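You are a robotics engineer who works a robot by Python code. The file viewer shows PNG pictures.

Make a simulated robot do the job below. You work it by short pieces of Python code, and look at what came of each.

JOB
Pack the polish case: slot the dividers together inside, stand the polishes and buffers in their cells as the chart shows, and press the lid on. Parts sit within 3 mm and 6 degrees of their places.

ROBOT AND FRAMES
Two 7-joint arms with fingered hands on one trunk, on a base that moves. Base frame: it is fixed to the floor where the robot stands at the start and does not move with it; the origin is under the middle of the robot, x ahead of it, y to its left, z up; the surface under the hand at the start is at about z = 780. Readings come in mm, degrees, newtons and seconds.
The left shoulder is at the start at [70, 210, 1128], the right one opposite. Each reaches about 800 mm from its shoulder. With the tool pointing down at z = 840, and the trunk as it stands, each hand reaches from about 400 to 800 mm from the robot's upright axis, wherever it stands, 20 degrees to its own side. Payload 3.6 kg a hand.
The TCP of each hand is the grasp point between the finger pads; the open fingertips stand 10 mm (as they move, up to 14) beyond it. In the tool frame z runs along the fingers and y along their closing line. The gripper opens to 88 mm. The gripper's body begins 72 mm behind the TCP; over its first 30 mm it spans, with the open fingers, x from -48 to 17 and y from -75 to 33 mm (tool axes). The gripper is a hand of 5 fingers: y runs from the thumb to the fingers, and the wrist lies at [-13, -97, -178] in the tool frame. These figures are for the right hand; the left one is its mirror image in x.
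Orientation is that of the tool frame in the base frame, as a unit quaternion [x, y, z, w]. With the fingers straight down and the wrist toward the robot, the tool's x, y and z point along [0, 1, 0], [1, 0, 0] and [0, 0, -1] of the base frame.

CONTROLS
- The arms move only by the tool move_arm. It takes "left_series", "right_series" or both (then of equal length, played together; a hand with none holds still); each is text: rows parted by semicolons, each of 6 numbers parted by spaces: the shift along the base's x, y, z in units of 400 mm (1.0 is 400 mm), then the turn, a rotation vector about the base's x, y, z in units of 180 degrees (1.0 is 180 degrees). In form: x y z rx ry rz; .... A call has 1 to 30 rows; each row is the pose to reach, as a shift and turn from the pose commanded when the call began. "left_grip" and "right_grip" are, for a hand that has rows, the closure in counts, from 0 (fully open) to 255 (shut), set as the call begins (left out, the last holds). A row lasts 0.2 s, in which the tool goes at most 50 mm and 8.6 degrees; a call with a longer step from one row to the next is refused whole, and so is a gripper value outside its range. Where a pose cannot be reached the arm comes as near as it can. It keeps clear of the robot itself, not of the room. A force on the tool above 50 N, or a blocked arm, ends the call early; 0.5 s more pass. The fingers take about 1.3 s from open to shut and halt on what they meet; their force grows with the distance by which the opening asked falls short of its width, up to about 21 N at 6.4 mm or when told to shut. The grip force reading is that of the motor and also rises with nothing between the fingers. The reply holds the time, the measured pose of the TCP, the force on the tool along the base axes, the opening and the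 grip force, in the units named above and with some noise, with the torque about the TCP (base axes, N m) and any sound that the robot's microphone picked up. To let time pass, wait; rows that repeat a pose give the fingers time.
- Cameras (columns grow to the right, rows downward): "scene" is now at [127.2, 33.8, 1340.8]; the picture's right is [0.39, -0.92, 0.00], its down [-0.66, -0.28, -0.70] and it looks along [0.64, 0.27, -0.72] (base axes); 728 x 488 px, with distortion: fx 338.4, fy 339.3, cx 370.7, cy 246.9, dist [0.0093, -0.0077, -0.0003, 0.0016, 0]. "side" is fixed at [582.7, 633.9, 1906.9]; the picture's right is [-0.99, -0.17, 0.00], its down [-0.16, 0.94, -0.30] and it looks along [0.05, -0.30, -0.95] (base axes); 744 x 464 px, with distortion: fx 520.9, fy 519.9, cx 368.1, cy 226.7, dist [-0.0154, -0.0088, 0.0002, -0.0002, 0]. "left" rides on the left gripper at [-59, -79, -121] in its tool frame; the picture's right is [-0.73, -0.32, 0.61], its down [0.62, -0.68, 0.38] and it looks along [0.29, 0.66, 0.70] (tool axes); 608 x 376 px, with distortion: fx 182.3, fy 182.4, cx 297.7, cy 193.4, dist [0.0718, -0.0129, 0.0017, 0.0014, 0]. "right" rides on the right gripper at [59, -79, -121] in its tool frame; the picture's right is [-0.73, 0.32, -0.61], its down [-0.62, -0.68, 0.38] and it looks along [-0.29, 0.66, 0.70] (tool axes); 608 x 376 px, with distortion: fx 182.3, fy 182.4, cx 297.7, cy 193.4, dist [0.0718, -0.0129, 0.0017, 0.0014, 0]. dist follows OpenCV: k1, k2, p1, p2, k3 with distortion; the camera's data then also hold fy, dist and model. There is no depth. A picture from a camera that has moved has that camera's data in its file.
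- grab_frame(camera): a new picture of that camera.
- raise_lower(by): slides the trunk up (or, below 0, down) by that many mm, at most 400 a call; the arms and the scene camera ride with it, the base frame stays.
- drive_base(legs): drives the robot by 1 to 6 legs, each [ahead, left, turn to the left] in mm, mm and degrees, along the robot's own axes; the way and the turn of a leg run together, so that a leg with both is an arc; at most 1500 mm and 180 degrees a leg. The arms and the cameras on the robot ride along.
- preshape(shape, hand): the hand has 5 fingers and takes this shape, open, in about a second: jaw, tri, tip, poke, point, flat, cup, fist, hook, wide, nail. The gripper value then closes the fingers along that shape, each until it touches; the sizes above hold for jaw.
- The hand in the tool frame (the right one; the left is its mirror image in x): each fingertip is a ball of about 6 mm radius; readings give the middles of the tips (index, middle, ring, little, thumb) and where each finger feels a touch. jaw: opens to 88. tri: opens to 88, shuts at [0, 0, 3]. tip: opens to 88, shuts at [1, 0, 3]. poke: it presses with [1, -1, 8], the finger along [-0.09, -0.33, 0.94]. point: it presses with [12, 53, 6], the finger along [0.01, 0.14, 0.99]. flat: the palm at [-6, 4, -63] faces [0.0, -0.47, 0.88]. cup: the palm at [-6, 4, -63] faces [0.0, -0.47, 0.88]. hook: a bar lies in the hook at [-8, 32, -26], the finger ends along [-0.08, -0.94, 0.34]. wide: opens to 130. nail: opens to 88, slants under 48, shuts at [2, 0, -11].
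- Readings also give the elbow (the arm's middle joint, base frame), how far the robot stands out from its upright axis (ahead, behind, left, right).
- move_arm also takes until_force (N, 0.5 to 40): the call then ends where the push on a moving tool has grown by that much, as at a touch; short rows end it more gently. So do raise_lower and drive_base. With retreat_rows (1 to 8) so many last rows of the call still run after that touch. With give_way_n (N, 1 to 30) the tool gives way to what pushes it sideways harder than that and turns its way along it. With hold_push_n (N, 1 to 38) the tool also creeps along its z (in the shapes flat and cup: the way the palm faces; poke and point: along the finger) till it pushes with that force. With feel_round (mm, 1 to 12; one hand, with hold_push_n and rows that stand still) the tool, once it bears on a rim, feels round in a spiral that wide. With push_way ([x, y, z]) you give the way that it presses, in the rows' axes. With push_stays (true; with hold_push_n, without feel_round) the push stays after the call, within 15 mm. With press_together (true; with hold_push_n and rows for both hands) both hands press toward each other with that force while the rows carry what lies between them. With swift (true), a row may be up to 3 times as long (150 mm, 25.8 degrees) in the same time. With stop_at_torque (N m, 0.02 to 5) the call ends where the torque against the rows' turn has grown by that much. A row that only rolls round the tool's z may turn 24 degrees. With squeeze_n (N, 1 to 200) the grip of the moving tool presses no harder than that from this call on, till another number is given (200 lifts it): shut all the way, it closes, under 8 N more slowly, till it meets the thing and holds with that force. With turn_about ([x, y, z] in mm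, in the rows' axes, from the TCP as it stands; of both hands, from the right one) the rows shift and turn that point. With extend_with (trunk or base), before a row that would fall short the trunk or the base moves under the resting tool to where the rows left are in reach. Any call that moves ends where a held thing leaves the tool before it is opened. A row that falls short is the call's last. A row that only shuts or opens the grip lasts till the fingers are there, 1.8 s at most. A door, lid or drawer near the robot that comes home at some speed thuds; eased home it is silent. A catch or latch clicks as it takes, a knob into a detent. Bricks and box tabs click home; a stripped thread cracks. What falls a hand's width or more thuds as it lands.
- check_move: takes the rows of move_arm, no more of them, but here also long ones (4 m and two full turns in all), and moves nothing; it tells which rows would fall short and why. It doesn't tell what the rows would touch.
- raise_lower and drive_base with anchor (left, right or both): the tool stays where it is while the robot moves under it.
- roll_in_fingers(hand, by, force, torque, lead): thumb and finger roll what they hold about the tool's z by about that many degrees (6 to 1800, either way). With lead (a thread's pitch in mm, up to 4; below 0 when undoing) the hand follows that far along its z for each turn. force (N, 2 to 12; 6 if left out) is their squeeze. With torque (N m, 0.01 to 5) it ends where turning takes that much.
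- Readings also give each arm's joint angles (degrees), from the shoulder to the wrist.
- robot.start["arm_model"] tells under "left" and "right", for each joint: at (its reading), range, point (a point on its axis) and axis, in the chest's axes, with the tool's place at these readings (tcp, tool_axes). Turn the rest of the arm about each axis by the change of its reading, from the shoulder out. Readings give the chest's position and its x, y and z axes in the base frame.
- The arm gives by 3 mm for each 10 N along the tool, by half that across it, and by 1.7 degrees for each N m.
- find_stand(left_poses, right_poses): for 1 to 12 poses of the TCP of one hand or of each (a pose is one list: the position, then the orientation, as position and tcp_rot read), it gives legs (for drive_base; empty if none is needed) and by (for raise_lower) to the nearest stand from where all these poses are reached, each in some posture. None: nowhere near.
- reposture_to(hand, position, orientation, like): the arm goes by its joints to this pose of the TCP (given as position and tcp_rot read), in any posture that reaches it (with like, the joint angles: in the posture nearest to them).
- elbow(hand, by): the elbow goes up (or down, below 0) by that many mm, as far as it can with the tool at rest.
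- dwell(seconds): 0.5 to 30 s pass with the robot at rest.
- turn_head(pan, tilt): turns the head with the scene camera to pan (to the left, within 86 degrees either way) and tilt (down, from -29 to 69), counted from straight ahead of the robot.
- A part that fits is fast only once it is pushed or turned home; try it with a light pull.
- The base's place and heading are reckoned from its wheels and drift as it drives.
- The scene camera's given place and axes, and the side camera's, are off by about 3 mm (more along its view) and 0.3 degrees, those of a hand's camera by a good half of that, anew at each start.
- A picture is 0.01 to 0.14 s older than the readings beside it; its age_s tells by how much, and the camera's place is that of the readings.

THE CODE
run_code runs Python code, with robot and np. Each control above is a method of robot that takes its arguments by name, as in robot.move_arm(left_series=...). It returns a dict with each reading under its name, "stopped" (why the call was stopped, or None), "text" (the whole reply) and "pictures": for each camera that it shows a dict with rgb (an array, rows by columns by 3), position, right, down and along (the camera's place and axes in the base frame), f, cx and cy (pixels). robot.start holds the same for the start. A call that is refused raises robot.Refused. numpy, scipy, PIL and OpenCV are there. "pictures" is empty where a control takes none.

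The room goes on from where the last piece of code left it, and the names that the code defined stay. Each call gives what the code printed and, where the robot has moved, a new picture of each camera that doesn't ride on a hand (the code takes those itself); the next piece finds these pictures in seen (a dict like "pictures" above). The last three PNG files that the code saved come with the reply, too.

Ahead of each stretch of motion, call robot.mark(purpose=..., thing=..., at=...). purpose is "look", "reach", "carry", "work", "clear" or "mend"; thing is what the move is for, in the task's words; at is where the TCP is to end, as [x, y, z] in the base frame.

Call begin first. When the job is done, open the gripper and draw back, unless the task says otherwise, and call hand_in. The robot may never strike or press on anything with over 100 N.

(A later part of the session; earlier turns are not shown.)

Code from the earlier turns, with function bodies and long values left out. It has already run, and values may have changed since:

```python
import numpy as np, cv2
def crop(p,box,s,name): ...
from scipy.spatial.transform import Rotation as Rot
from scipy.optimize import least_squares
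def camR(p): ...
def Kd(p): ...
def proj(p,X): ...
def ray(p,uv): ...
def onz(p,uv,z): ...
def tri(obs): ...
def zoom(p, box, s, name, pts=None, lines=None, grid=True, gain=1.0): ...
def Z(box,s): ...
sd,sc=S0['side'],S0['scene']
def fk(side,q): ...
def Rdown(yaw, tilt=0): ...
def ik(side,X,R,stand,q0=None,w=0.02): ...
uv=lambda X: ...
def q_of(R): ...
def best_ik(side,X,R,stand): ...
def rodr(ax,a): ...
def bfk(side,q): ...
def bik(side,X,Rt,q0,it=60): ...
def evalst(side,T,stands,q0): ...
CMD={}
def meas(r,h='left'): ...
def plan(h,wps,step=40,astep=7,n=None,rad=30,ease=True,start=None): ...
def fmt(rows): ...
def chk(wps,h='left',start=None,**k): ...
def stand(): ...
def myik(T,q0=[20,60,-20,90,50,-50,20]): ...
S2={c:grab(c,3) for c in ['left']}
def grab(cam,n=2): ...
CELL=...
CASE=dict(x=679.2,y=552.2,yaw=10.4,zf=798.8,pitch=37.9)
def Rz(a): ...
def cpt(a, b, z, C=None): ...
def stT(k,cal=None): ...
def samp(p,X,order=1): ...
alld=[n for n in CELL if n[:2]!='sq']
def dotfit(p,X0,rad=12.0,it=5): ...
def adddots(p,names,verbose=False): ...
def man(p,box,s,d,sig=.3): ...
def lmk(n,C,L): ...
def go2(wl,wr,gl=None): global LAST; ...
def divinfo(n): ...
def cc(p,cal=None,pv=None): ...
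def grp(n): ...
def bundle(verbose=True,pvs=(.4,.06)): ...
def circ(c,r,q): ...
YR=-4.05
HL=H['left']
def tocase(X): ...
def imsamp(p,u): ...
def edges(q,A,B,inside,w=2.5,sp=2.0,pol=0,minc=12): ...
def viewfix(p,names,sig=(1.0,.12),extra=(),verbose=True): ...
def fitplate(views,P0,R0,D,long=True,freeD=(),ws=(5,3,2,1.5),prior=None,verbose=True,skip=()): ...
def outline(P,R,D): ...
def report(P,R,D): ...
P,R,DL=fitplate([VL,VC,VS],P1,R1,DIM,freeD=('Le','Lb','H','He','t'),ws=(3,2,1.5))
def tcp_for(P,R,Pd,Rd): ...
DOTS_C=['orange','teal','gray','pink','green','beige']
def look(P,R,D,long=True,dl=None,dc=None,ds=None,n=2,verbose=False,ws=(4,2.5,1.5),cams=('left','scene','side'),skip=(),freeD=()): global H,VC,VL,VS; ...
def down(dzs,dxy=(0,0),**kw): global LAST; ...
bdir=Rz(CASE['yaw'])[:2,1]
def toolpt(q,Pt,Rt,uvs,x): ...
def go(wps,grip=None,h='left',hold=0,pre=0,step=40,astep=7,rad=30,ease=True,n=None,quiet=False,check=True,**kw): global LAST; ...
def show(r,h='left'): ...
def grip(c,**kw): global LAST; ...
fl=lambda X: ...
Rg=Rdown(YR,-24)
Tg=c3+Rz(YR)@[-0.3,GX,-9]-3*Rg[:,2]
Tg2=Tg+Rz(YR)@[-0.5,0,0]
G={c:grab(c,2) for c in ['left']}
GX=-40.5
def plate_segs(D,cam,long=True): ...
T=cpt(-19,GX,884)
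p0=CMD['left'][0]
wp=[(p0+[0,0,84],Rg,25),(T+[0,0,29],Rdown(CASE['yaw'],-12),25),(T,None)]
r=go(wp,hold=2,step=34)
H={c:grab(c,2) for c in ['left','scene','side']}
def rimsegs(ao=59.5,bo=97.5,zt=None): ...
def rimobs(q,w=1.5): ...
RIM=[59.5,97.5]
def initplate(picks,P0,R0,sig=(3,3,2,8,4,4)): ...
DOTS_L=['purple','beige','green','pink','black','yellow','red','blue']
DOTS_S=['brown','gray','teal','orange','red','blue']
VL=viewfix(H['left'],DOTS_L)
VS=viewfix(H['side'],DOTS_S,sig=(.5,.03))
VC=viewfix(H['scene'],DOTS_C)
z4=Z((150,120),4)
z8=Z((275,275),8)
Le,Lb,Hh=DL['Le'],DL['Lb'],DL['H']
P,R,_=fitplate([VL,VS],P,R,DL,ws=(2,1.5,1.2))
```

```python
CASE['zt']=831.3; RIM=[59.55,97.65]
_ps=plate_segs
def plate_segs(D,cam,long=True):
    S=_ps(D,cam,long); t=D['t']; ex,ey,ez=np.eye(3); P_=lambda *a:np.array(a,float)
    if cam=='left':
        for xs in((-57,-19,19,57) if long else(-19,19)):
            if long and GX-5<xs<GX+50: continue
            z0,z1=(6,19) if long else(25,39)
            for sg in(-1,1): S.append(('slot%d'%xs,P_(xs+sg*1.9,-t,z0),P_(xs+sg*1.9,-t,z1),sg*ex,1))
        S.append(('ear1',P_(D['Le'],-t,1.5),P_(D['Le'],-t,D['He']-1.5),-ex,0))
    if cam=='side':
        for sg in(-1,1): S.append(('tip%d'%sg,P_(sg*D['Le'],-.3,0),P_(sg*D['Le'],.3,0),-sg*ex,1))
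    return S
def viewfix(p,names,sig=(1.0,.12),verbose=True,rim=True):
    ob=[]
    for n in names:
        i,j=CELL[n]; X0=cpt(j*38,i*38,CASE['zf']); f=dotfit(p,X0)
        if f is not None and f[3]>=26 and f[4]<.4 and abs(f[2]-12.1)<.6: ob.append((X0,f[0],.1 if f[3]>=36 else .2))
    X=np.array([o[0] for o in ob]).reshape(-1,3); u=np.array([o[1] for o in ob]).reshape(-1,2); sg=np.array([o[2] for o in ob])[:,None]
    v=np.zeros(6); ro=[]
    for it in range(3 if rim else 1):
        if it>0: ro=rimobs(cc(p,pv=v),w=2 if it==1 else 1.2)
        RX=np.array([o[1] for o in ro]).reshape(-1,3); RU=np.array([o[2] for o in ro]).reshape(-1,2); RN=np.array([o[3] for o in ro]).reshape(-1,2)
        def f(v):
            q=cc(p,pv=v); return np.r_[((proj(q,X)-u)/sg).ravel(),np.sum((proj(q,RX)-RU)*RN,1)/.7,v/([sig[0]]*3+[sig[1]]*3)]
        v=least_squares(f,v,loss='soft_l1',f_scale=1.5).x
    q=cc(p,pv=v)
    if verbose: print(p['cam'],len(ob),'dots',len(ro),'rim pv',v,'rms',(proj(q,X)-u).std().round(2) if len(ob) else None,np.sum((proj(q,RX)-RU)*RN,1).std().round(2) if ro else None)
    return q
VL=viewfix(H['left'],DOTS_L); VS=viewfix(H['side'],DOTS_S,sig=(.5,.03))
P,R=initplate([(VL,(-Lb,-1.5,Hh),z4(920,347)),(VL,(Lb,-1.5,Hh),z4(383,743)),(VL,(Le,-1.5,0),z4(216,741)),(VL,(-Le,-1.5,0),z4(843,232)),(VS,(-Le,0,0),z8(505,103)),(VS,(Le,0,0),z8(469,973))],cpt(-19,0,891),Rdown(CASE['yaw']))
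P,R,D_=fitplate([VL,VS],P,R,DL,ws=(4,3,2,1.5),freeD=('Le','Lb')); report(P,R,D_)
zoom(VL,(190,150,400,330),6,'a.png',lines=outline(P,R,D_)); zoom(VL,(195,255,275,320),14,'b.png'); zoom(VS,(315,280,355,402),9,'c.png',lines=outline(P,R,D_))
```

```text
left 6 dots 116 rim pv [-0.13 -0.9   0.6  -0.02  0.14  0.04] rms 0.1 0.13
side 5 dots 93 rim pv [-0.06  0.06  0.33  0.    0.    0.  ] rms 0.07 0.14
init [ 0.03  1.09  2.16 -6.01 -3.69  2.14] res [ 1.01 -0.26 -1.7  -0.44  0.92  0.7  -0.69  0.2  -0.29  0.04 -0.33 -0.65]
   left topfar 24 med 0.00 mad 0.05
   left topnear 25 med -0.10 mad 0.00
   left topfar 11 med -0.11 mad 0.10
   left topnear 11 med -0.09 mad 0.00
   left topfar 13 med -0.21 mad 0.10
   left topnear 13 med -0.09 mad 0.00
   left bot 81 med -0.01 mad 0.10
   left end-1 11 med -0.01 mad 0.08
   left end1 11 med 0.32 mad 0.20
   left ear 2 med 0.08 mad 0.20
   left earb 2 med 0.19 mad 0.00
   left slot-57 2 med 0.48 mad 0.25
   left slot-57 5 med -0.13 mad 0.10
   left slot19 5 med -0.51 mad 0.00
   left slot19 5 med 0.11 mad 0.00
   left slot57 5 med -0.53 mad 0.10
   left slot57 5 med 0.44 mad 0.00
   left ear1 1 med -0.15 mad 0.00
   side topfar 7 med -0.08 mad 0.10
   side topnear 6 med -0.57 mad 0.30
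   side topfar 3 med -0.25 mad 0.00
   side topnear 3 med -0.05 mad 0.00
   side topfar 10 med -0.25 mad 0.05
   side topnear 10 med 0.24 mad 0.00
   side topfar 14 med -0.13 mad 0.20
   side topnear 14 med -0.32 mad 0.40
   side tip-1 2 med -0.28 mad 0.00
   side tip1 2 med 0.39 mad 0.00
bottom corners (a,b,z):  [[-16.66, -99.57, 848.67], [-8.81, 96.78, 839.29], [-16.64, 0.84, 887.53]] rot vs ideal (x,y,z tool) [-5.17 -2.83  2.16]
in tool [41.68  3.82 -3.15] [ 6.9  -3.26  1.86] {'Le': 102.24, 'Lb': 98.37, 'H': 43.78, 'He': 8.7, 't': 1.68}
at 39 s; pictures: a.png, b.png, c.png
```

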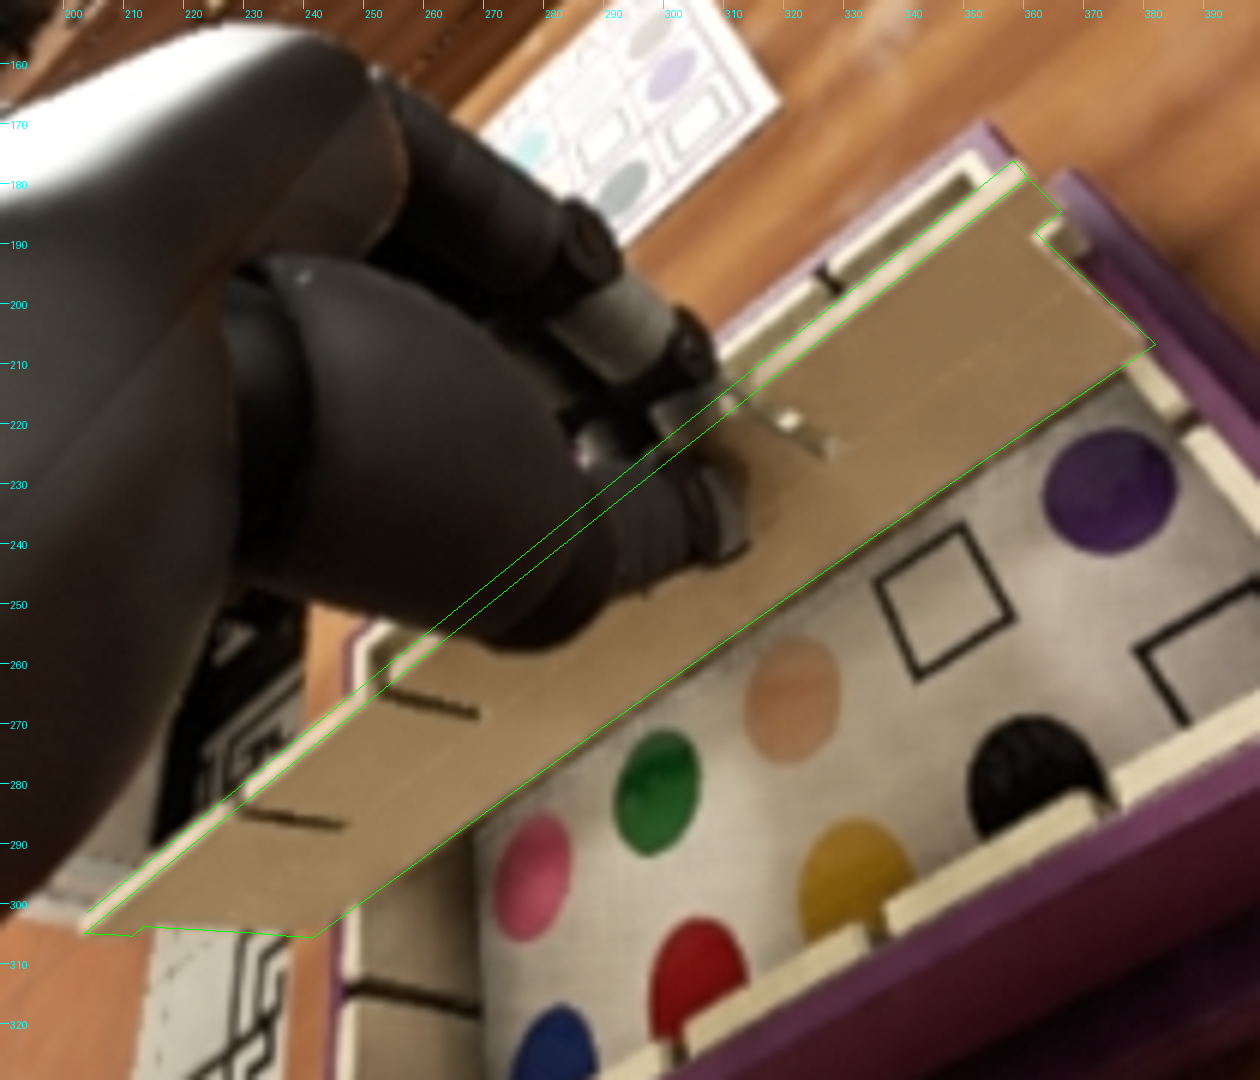

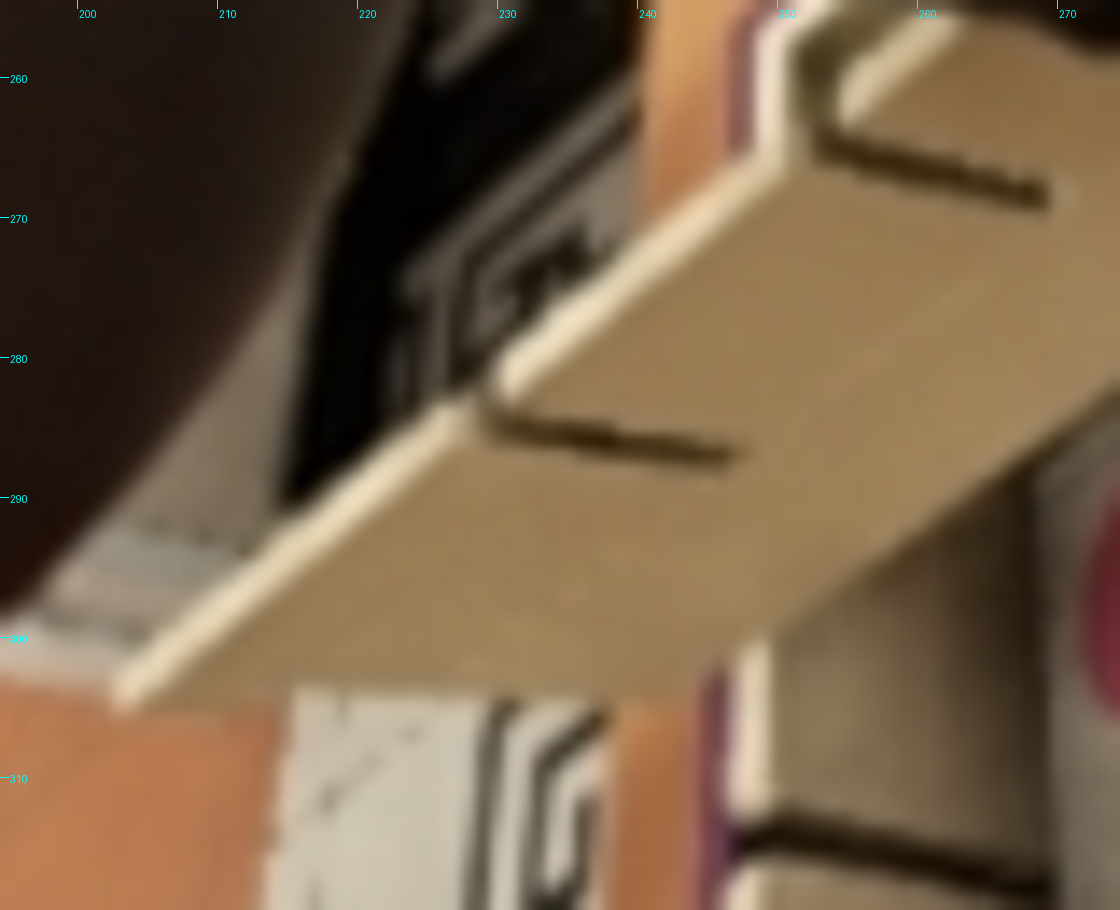

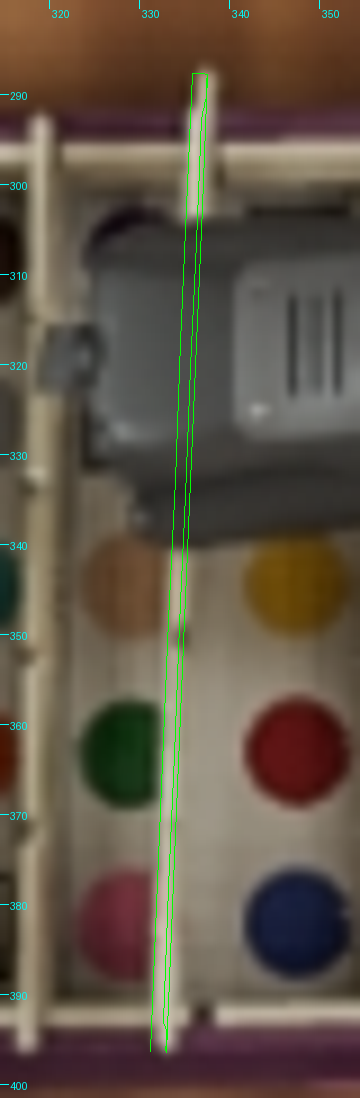

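```python
_ps2=plate_segs; SIDEV=[np.array([0,0,-1.])]
def plate_segs(D,cam,long=True):
    S=_ps2(D,cam,long)
    if cam!='side': return S
    o=[]; c=SIDEV[0]; Lb=D['Lb']
    for nm,A,B,ins,pol in S:
        if (nm=='topfar' and c[1]>D['t']) or (nm=='topnear' and c[1]<-D['t']):
            # that face is seen: its outline is the lower edge
            if SIDELOW[0]:
                A=A.copy();B=B.copy(); A[0]=max(A[0],-Lb+8); B[0]=min(B[0],Lb-8); A[2]=B[2]=D['H']; o.append((nm+'_low',A,B,ins,1))
        else: o.append((nm,A,B,ins,pol))
    return o
SIDELOW=[True]
_fp=fitplate
def fitplate(views,P0,R0,D,*a,**k):
    SIDEV[0]=R0.T@(cc(sd)['position']-P0); return _fp(views,P0,R0,D,*a,**k)
P,R,D_=fitplate([VL,VS],P+[-1,0,1],R,DL,ws=(4,3,2,1.5)); report(P,R,D_); print(SIDEV)
P_,R_,D_=fitplate([VL],P,R,DL,ws=(2,1.5),verbose=False); report(P_,R_,D_)
zoom(VL,(190,150,400,330),6,'a.png',lines=outline(P,R,D_)); zoom(VS,(315,280,355,402),9,'c.png',lines=outline(P,R,D_))
```

```text
left topfar 24 med -0.02 mad 0.10
   left topnear 25 med -0.01 mad 0.00
   left topfar 11 med -0.10 mad 0.10
   left topnear 11 med -0.11 mad 0.00
   left topfar 13 med -0.20 mad 0.10
   left topnear 13 med -0.11 mad 0.00
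   left bot 79 med 0.00 mad 0.07
   left end1 11 med -0.04 mad 0.14
   left ear 2 med -0.41 mad 0.25
   left earb 2 med 0.13 mad 0.05
   left slot-57 2 med 0.37 mad 0.25
   left slot-57 5 med -0.02 mad 0.09
   left slot19 5 med -0.22 mad 0.02
   left slot19 5 med -0.12 mad 0.09
   left slot57 5 med -0.19 mad 0.11
   left slot57 5 med -0.03 mad 0.02
   left ear1 1 med 0.14 mad 0.00
   side topfar_low 3 med 0.16 mad 0.00
   side topnear 7 med -0.52 mad 0.20
   side topfar_low 3 med -0.02 mad 0.00
   side topnear 3 med 0.27 mad 0.00
   side topfar_low 9 med -0.04 mad 0.09
   side topnear 10 med 0.59 mad 0.01
   side topfar_low 9 med -0.07 mad 0.08
   side topnear 13 med 0.13 mad 0.38
   side tip-1 2 med -0.37 mad 0.00
   side tip1 2 med -0.35 mad 0.00
bottom corners (a,b,z):  [[-16.96, -98.02, 849.12], [-9.52, 94.64, 840.17], [-17.33, 0.49, 888.18]] rot vs ideal (x,y,z tool) [-5.41 -2.76  2.08]
in tool [41.33  3.29 -3.93] [ 6.66 -3.18  1.79] {'Le': 101.53, 'Lb': 96.51, 'H': 43.78, 'He': 8.7, 't': 1.68}
[array([   45.38,    23.94, -1021.41])]
bottom corners (a,b,z):  [[-17.5, -98.39, 849.78], [-9.66, 94.24, 840.43], [-17.81, 0.21, 888.63]] rot vs ideal (x,y,z tool) [-5.6  -2.89  2.19]
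in tool [41.05  2.91 -4.47] [ 6.47 -3.31  1.88] {'Le': 101.53, 'Lb': 96.51, 'H': 43.78, 'He': 8.7, 't': 1.68}
at 39 s; pictures: a.png, c.png
```

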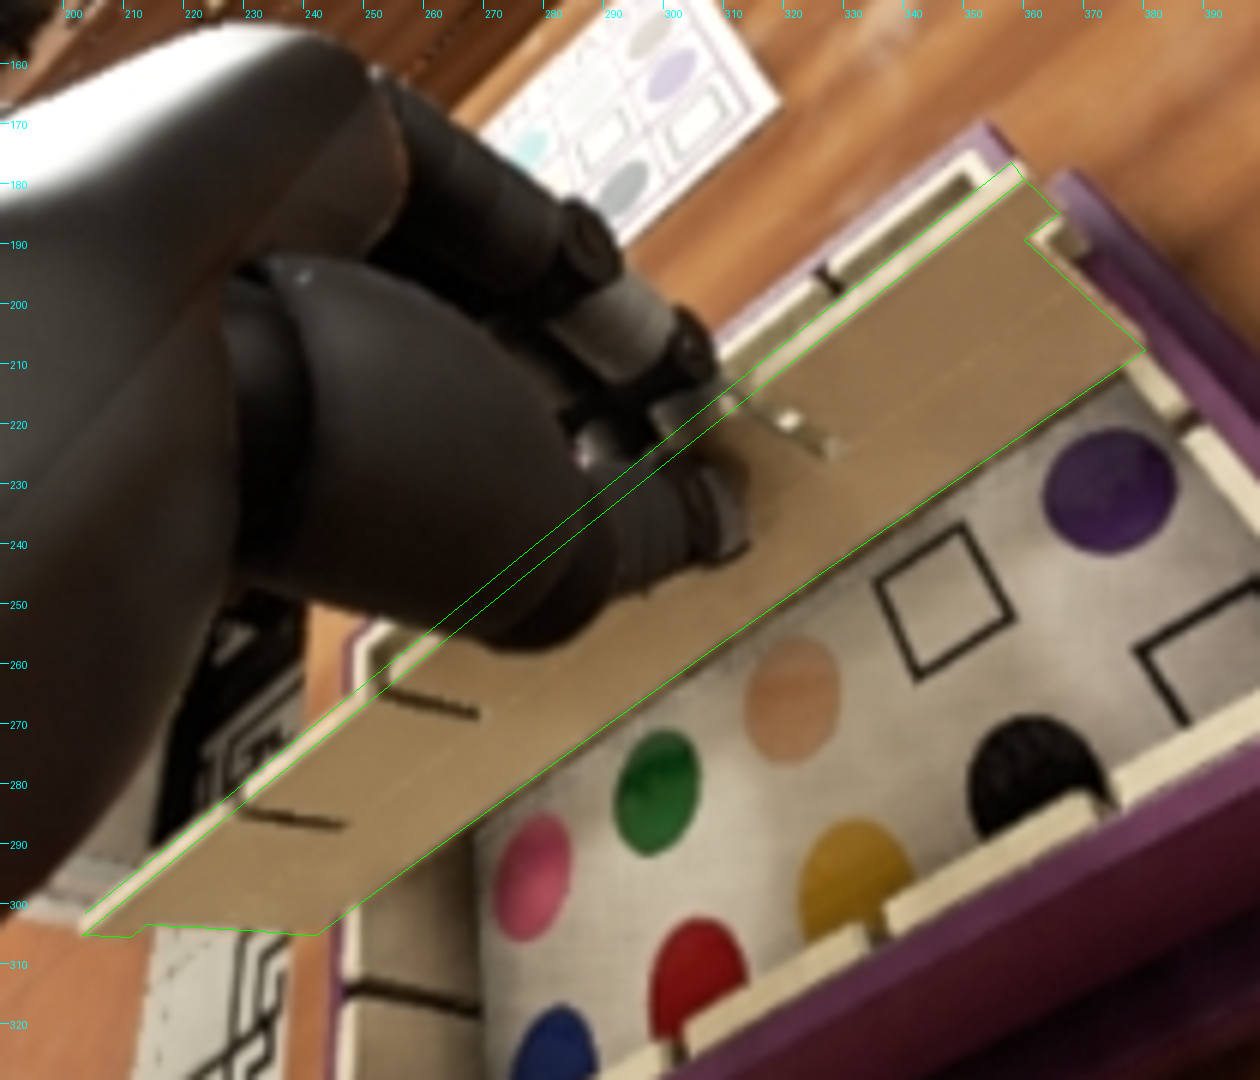

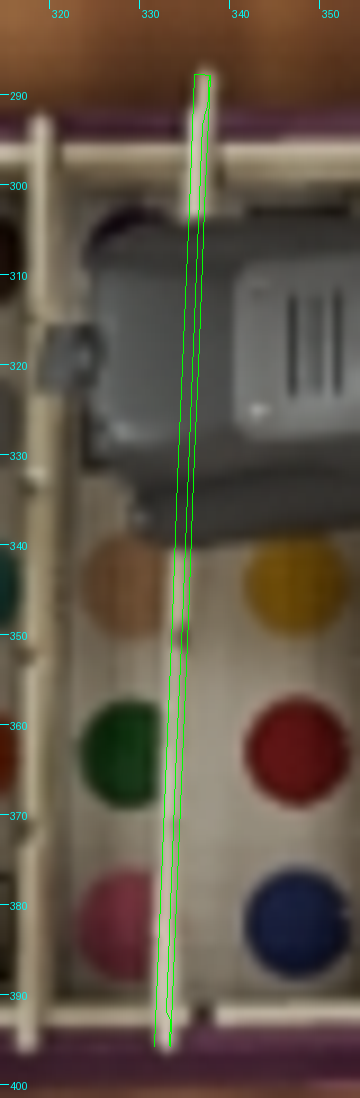

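```python
GXs=GX; GX=0
qHL=viewfix(HL,DOTS_L)
Pt,Rt=HL['cmd']; Pa=Pt+Rt@[-0.41,0.59,-6.79]; Ra=Rt@Rot.from_rotvec(np.radians([8.99,-2.56,-2.87])).as_matrix()
Pa,Ra,Da=fitplate([qHL],Pa,Ra,DL,ws=(2,1.5,1.5),freeD=('Le','Lb','H','He','t')); print(Rt.T@(Pa-Pt),Da)
GX=GXs
for d in(0,1.5,3):
    v=VL['position']-P; v/=np.linalg.norm(v)
    P_,R_,D_=fitplate([VL],P+d*v,R,Da,ws=(2.5,2,1.5),verbose=(d==3)); report(P_,R_,D_)
zoom(VL,(335,160,405,230),14,'a.png',lines=outline(P_,R_,D_)); zoom(VL,(335,160,405,230),14,'b.png')
```

```text
left 8 dots 169 rim pv [ 0.04 -0.69  0.37  0.02  0.02 -0.  ] rms 0.05 0.08
   left topfar 30 med -0.01 mad 0.00
   left topnear 31 med 0.00 mad 0.00
   left topfar 18 med -0.01 mad 0.05
   left topnear 18 med 0.01 mad 0.00
   left topfar 17 med -0.01 mad 0.10
   left topnear 17 med -0.09 mad 0.00
   left bot 90 med -0.02 mad 0.10
   left end-1 13 med 0.00 mad 0.05
   left end1 11 med 0.03 mad 0.05
   left ear 3 med 0.00 mad 0.01
   left earb 2 med 0.00 mad 0.10
   left slot-57 5 med -0.65 mad 0.10
   left slot-57 4 med -1.05 mad 0.10
   left slot-19 5 med 0.09 mad 0.09
   left slot-19 5 med 0.00 mad 0.09
   left slot57 5 med -0.59 mad 0.12
   left slot57 5 med -0.02 mad 0.02
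   left topfar 30 med -0.00 mad 0.00
   left topnear 31 med -0.00 mad 0.00
   left topfar 18 med 0.00 mad 0.00
   left topnear 18 med -0.00 mad 0.00
   left topfar 17 med -0.10 mad 0.10
   left topnear 17 med -0.01 mad 0.00
   left bot 89 med 0.01 mad 0.10
   left end-1 13 med 0.02 mad 0.01
   left end1 11 med 0.01 mad 0.10
   left ear 3 med -0.00 mad 0.00
   left earb 2 med 0.00 mad 0.10
   left slot-57 5 med -0.59 mad 0.10
   left slot-57 4 med -1.01 mad 0.10
   left slot-19 5 med 0.10 mad 0.10
   left slot-19 5 med 0.00 mad 0.10
   left slot57 5 med -0.51 mad 0.10
   left slot57 5 med 0.01 mad 0.00
[ 0.08  1.3  -5.54] {'Le': np.float64(102.52307367846957), 'Lb': np.float64(97.41756237403388), 'H': np.float64(44.045166917852946), 'He': np.float64(8.743764268360788), 't': np.float64(1.6940123105594544)}
bottom corners (a,b,z):  [[-17.83, -99.68, 850.16], [-9.41, 94.72, 840.25], [-18.15, -0.05, 888.95]] rot vs ideal (x,y,z tool) [-5.97 -3.04  2.32]
in tool [40.79  2.64 -4.86] [ 6.1  -3.48  1.99] {'Le': 102.52, 'Lb': 97.42, 'H': 44.05, 'He': 8.74, 't': 1.69}
bottom corners (a,b,z):  [[-17.82, -99.68, 850.15], [-9.4, 94.72, 840.23], [-18.14, -0.05, 888.94]] rot vs ideal (x,y,z tool) [-5.97 -3.05  2.32]
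in tool [40.8   2.65 -4.84] [ 6.1  -3.48  1.99] {'Le': 102.52, 'Lb': 97.42, 'H': 44.05, 'He': 8.74, 't': 1.69}
   left topfar 24 med -0.00 mad 0.00
   left topnear 26 med 0.00 mad 0.00
   left topfar 11 med -0.09 mad 0.10
   left topnear 11 med -0.00 mad 0.00
   left topfar 13 med -0.19 mad 0.10
   left topnear 13 med -0.01 mad 0.00
   left bot 79 med -0.01 mad 0.09
   left end-1 11 med -0.05 mad 0.08
   left end1 11 med 0.04 mad 0.30
   left earb 1 med 0.30 mad 0.00
   left slot-57 2 med 0.20 mad 0.25
   left slot-57 5 med 0.15 mad 0.10
   left slot19 5 med -0.21 mad 0.10
   left slot19 5 med -0.09 mad 0.00
   left slot57 5 med -0.08 mad 0.10
   left slot57 5 med -0.02 mad 0.10
   left ear1 1 med 0.55 mad 0.00
bottom corners (a,b,z):  [[-17.85, -99.7, 850.18], [-9.42, 94.7, 840.27], [-18.17, -0.07, 888.97]] rot vs ideal (x,y,z tool) [-5.98 -3.04  2.33]
in tool [40.78  2.62 -4.88] [ 6.09 -3.48  2.  ] {'Le': 102.52, 'Lb': 97.42, 'H': 44.05, 'He': 8.74, 't': 1.69}
at 39 s; pictures: a.png, b.png
```

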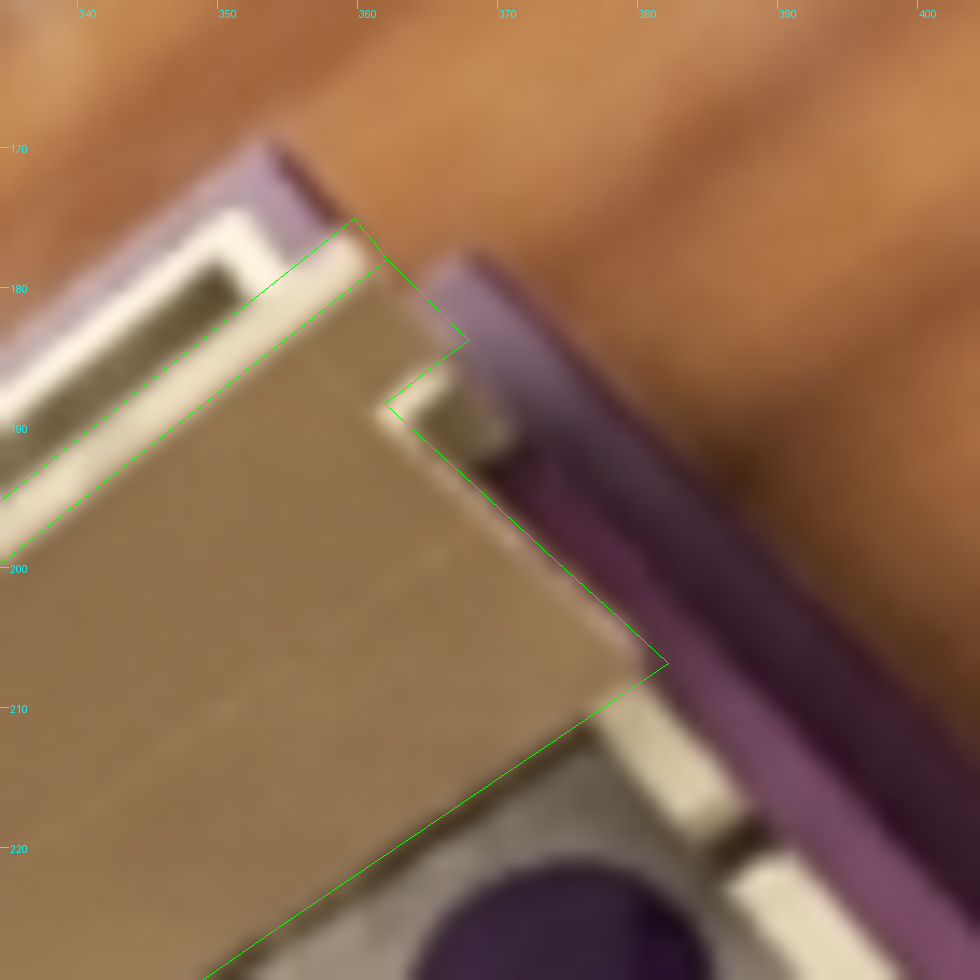

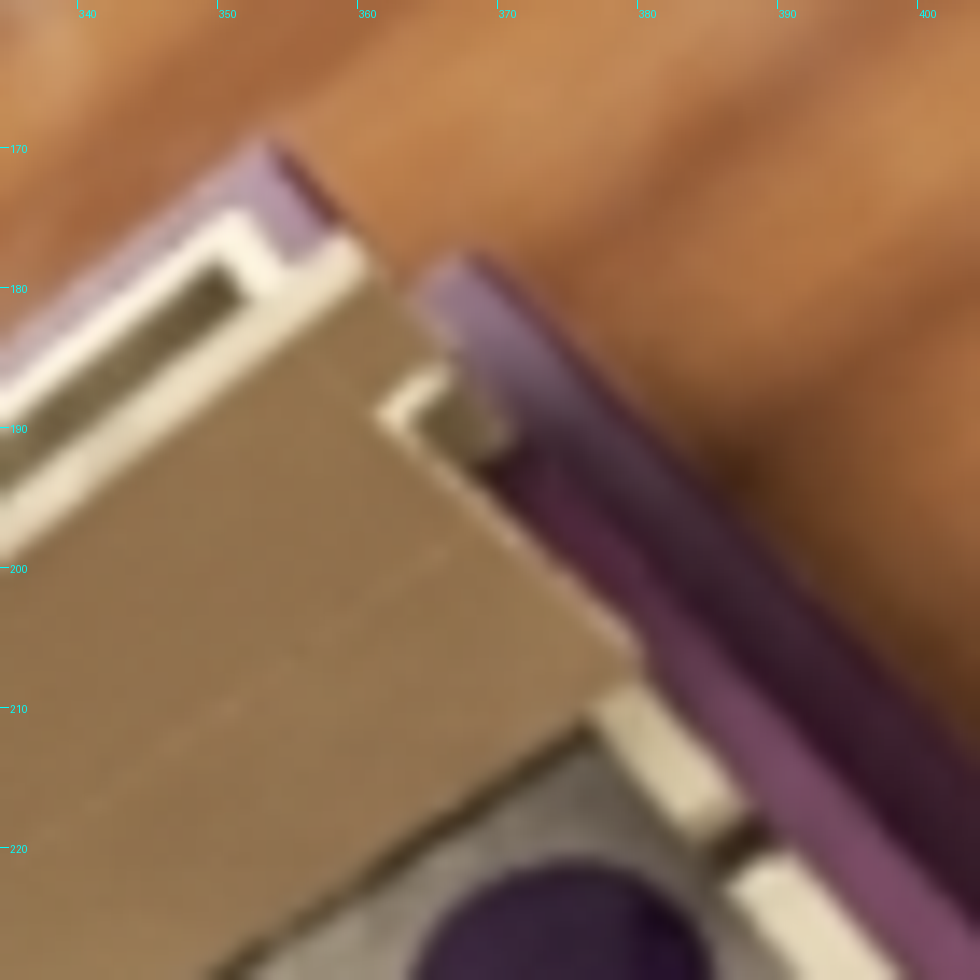

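```python
def look(P,R,D,long=True,dl=None,dc=None,ds=None,n=2,verbose=False,ws=(3,2,1.5),cams=('left','side'),skip=(),freeD=()):
    global H,VL,VC,VS
    H={c:grab(c,n) for c in ['left','scene','side']}
    VL=viewfix(H['left'],dl or DOTS_L); VC=viewfix(H['scene'],dc or DOTS_C,verbose='scene' in cams); VS=viewfix(H['side'],ds or DOTS_S,sig=(.5,.03))
    P,R,D=fitplate([v for v in(VL,VC,VS) if v['cam'] in cams],P,R,D,long,ws=ws,verbose=verbose,skip=skip,freeD=freeD); report(P,R,D); return P,R
Pd=cpt(-19,0,CASE['zt']+2+DL['H']); Rd=Rdown(CASE['yaw'])
r=go([tcp_for(P,R,Pd,Rd)],step=8,astep=3,hold=2)
P,R=look(Pd,Rd,DL,verbose=True,skip=[('left','end-1')])
P_,R_,D_=fitplate([VL],P,R,DL,ws=(2,1.5),verbose=False,skip=[('left','end-1')]); report(P_,R_,D_)
zoom(VL,(190,150,400,330),6,'a.png',lines=outline(P,R,DL)); zoom(VS,(315,280,355,402),9,'c.png',lines=outline(P,R,DL))
```

```text
t 40.2 stop None | pos [667.2 506.  870.7] err [ 0.58  0.36 -0.34] rerr [ 0.12 -0.1  -0.01] | F [-0.24, 0.28, -0.6] T [0.01, -0.02, 0.03] w 0.0 g 21.2 | q [88.4, 63.7, -117.8, 116.0, 25.5, -59.0, 92.0]
    left_touch [[-6.6, -0.1, 3.3], [7.0, 0.6, 2.6], None, None, [-0.5, -2.5, 3.4]]
left 3 dots 123 rim pv [-0.23 -0.98  0.95  0.02  0.13 -0.03] rms 0.09 0.13
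side 5 dots 94 rim pv [-0.05  0.06  0.48  0.   -0.    0.  ] rms 0.08 0.15
   left topfar 24 med 0.30 mad 0.05
   left topnear 25 med 0.16 mad 0.01
   left topfar 11 med 0.01 mad 0.00
   left topnear 11 med -0.00 mad 0.00
   left topfar 13 med -0.00 mad 0.01
   left topnear 13 med -0.09 mad 0.01
   left bot 70 med 0.00 mad 0.12
   left end1 11 med -0.16 mad 0.33
   left ear 1 med -0.31 mad 0.00
   left earb 2 med -0.32 mad 0.40
   left slot-57 3 med 0.10 mad 0.19
   left slot-57 5 med -0.02 mad 0.08
   left slot19 5 med -0.21 mad 0.02
   left slot19 5 med -0.20 mad 0.01
   left slot57 5 med -0.11 mad 0.09
   left slot57 5 med -0.07 mad 0.00
   side topfar 6 med 0.14 mad 0.00
   side topnear_low 2 med 0.59 mad 0.05
   side topfar 3 med 0.01 mad 0.00
   side topnear_low 3 med 0.87 mad 0.00
   side topfar 9 med 0.02 mad 0.02
   side topnear_low 6 med 0.96 mad 0.00
   side topfar 13 med 0.06 mad 0.09
   side topnear_low 9 med 0.72 mad 0.09
   side tip1 2 med -0.52 mad 0.00
bottom corners (a,b,z):  [[-18.47, -97.85, 834.18], [-20.25, 95.15, 832.84], [-19.54, -1.05, 877.29]] rot vs ideal (x,y,z tool) [-0.24 -0.4  -0.53]
in tool [39.77  1.36 -4.43] [ 6.5  -3.43  1.22] {'Le': 101.53, 'Lb': 96.51, 'H': 43.78, 'He': 8.7, 't': 1.68}
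bottom corners (a,b,z):  [[-18.51, -97.91, 834.2], [-20.34, 95.08, 832.93], [-19.58, -1.13, 877.35]] rot vs ideal (x,y,z tool) [-0.2  -0.38 -0.54]
in tool [39.7   1.33 -4.49] [ 6.53 -3.4   1.21] {'Le': 101.53, 'Lb': 96.51, 'H': 43.78, 'He': 8.7, 't': 1.68}
at 40 s; pictures: scene, side, a.png, c.png
```

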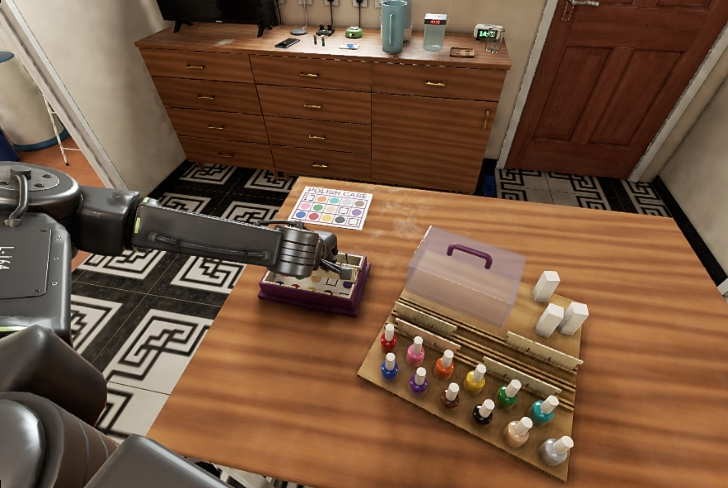

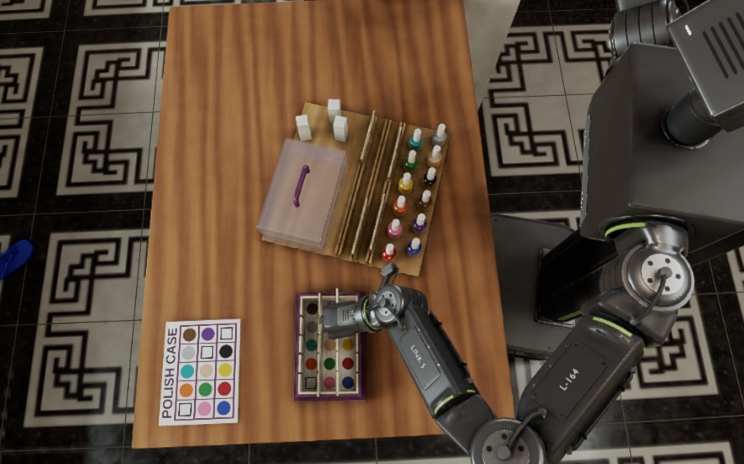

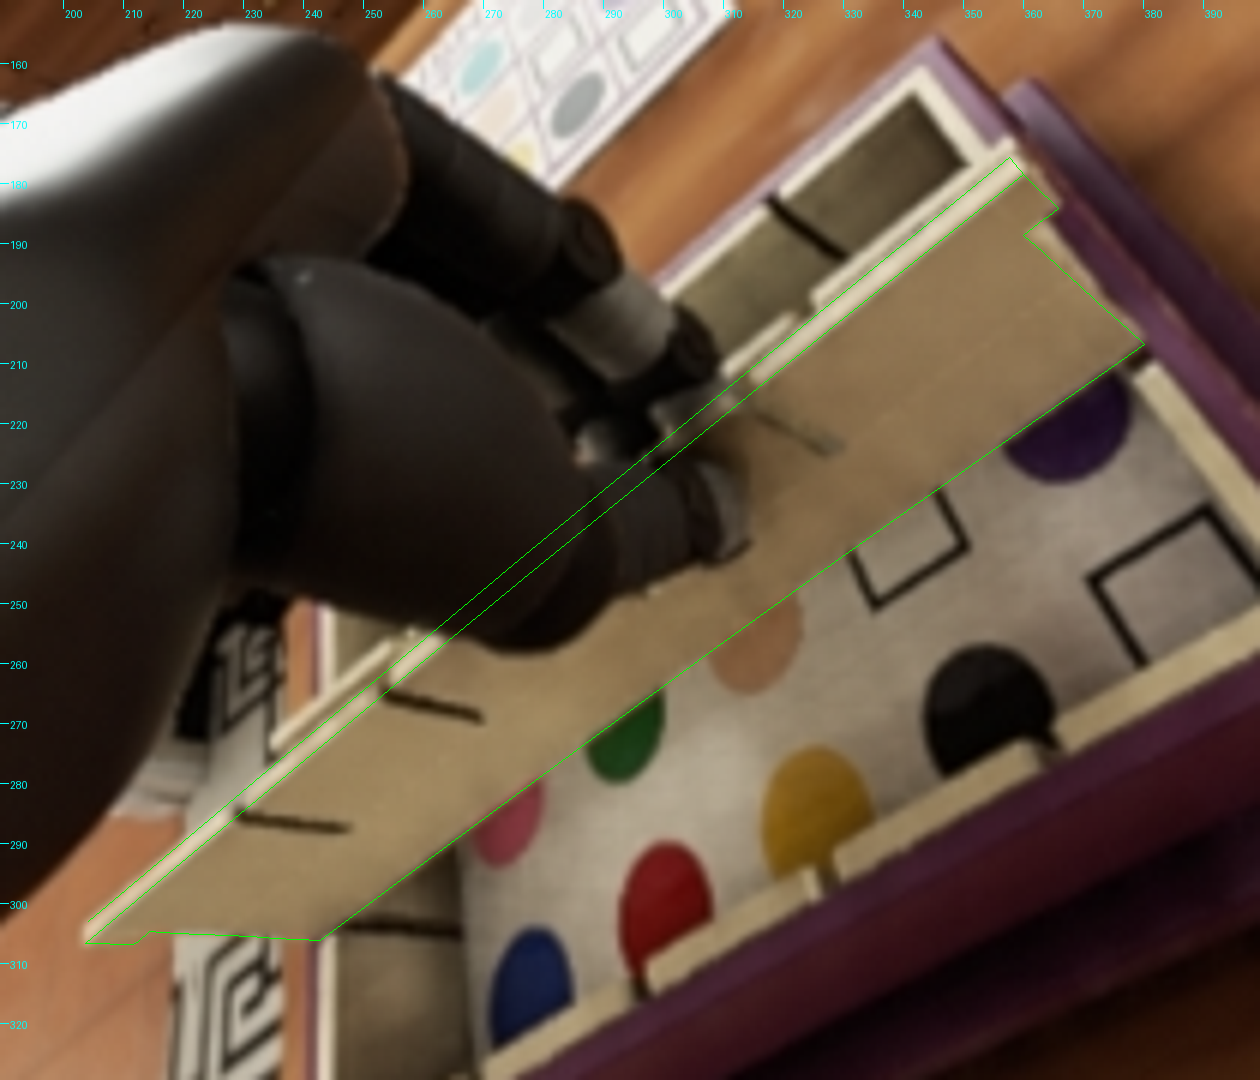

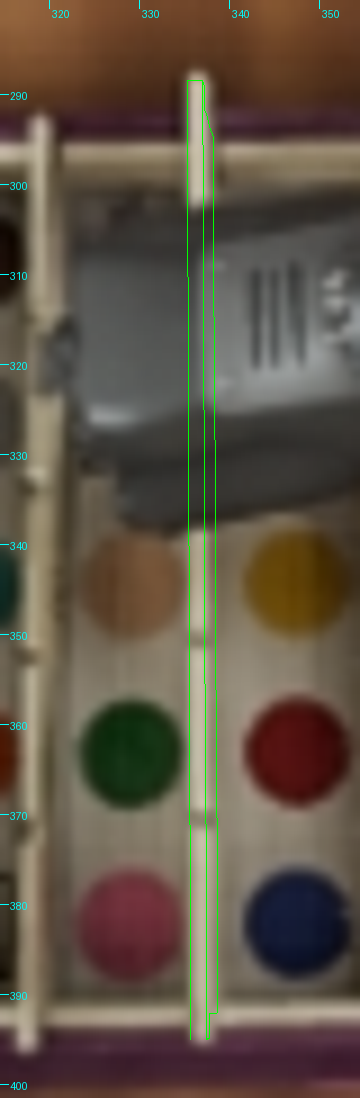

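```python
SIDELOW[0]=False
Pd=cpt(-19,0,CASE['zt']+1.0+DL['H'])
r=go([tcp_for(P,R,Pd,Rd)],n=1,hold=2)
P,R=look(Pd,Rd,DL,skip=[('left','end-1')],ws=(2,1.5,1.5))
def slotlines(a,s): return [[cpt(a+k,s*93.5,CASE['zt']),cpt(a+k,s*97.5,CASE['zt'])] for k in(-1.85,1.85)]
zoom(VL,(355,180,405,230),14,'a.png',lines=slotlines(-19,-1)); zoom(VL,(220,280,270,330),14,'b.png',lines=slotlines(-19,1))
```

```text
t 40.9 stop None | pos [668.8 505.7 869.4] err [ 2.23 -1.05 -0.16] rerr [ 0.17 -0.1  -0.02] | F [-0.23, 0.05, -0.26] T [-0.02, 0.0, 0.02] w 0.0 g 20.7 | q [88.3, 63.6, -118.0, 115.7, 25.6, -58.7, 91.3]
    left_touch [[-6.8, 0.3, 3.2], [6.6, 1.3, 2.4], None, None, [0.2, -1.7, 3.5]]
left 3 dots 122 rim pv [ 1.62 -0.43 -0.   -0.03  0.03 -0.08] rms 0.06 0.15
side 5 dots 94 rim pv [-0.05  0.06  0.48  0.   -0.    0.  ] rms 0.08 0.14
bottom corners (a,b,z):  [[-19.17, -97.45, 832.81], [-18.75, 95.56, 832.49], [-19.06, -0.87, 876.43]] rot vs ideal (x,y,z tool) [-0.14 -0.09  0.12]
in tool [40.62 -0.04 -4.66] [ 6.37 -3.59  1.32] {'Le': 101.53, 'Lb': 96.51, 'H': 43.78, 'He': 8.7, 't': 1.68}
at 41 s; pictures: scene, side, a.png, b.png
```

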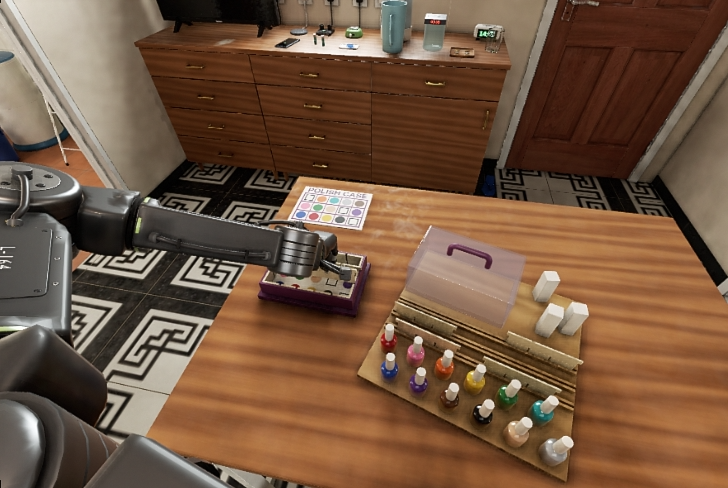

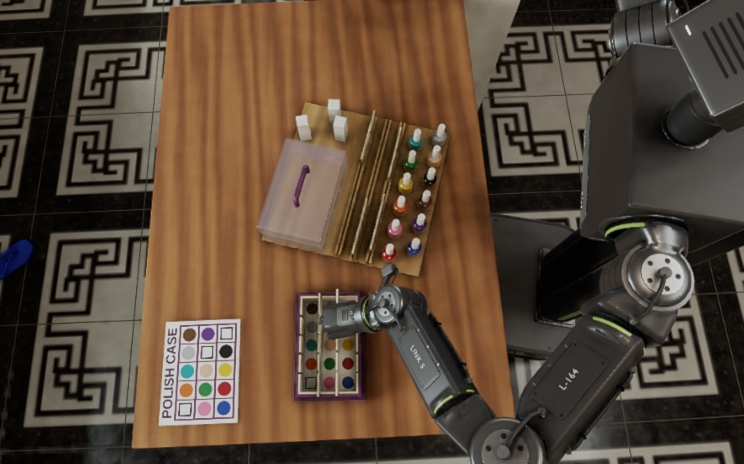

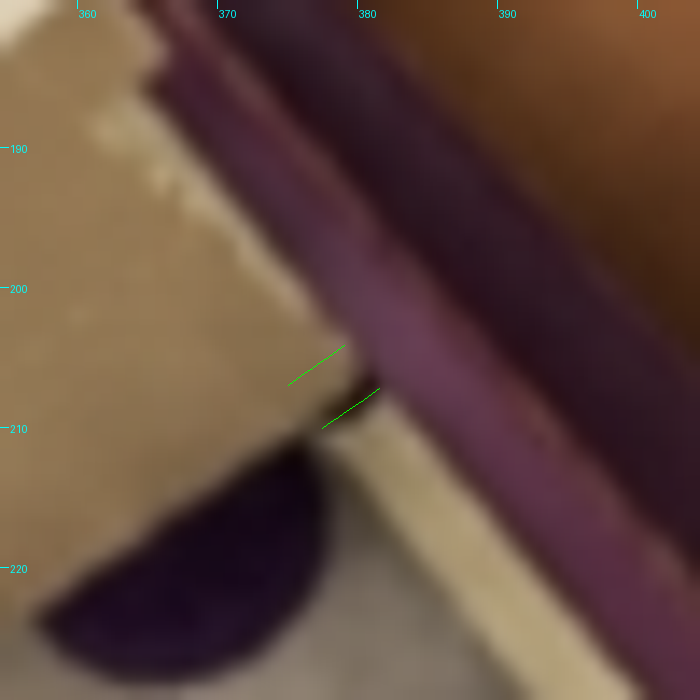

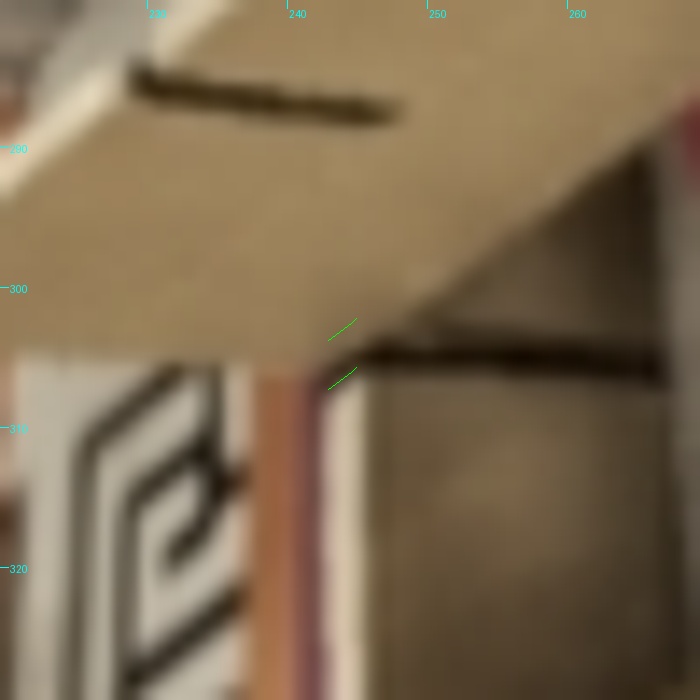

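```python
r=down([.3,1,2,3,4.5,6.5,9,9,9],dxy=0.6*bdir,until_force=2.5)
P,R=look(P+[0,0,-9],R,DL,skip=[('left','end-1')])
zoom(VL,(190,150,400,330),6,'a.png',lines=outline(P,R,DL))
```

```text
t 42.6 stop stopped in row 6 (left hand): the force on the tool changed by as much as was asked; the commanded pose now lies on the row's line, as far along as the tool got | pos [666.8 508.2 867.5] err [0.34 0.86 6.94] rerr [ 0.08 -0.03 -0.02] | F [0.9, 0.2, -0.5] T [-0.02, -0.03, 0.02] w 0.0 g 21.2 | q [88.0, 63.7, -117.9, 115.4, 25.3, -58.4, 91.3]
    left_touch [[-2.7, 3.0, 3.5], [7.1, -0.2, 2.3], None, None, [0.8, -1.9, 2.2]]
    stopped in row 6 (left hand) the force on the tool changed by as much as was asked; the commanded pose now lies on the row's line, as far along as the tool got
left 2 dots 115 rim pv [-0.02 -0.39  1.29  0.06  0.03 -0.04] rms 0.03 0.12
side 4 dots 93 rim pv [-0.02  0.03  0.32 -0.   -0.    0.  ] rms 0.07 0.16
bottom corners (a,b,z):  [[-17.4, -94.72, 831.04], [-28.15, 98.0, 831.39], [-19.94, 1.72, 874.91]] rot vs ideal (x,y,z tool) [ 3.71  0.   -3.19]
in tool [40.4   0.63 -5.03] [10.22 -3.19 -1.88] {'Le': 101.53, 'Lb': 96.51, 'H': 43.78, 'He': 8.7, 't': 1.68}
at 43 s; pictures: scene, side, a.png
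```

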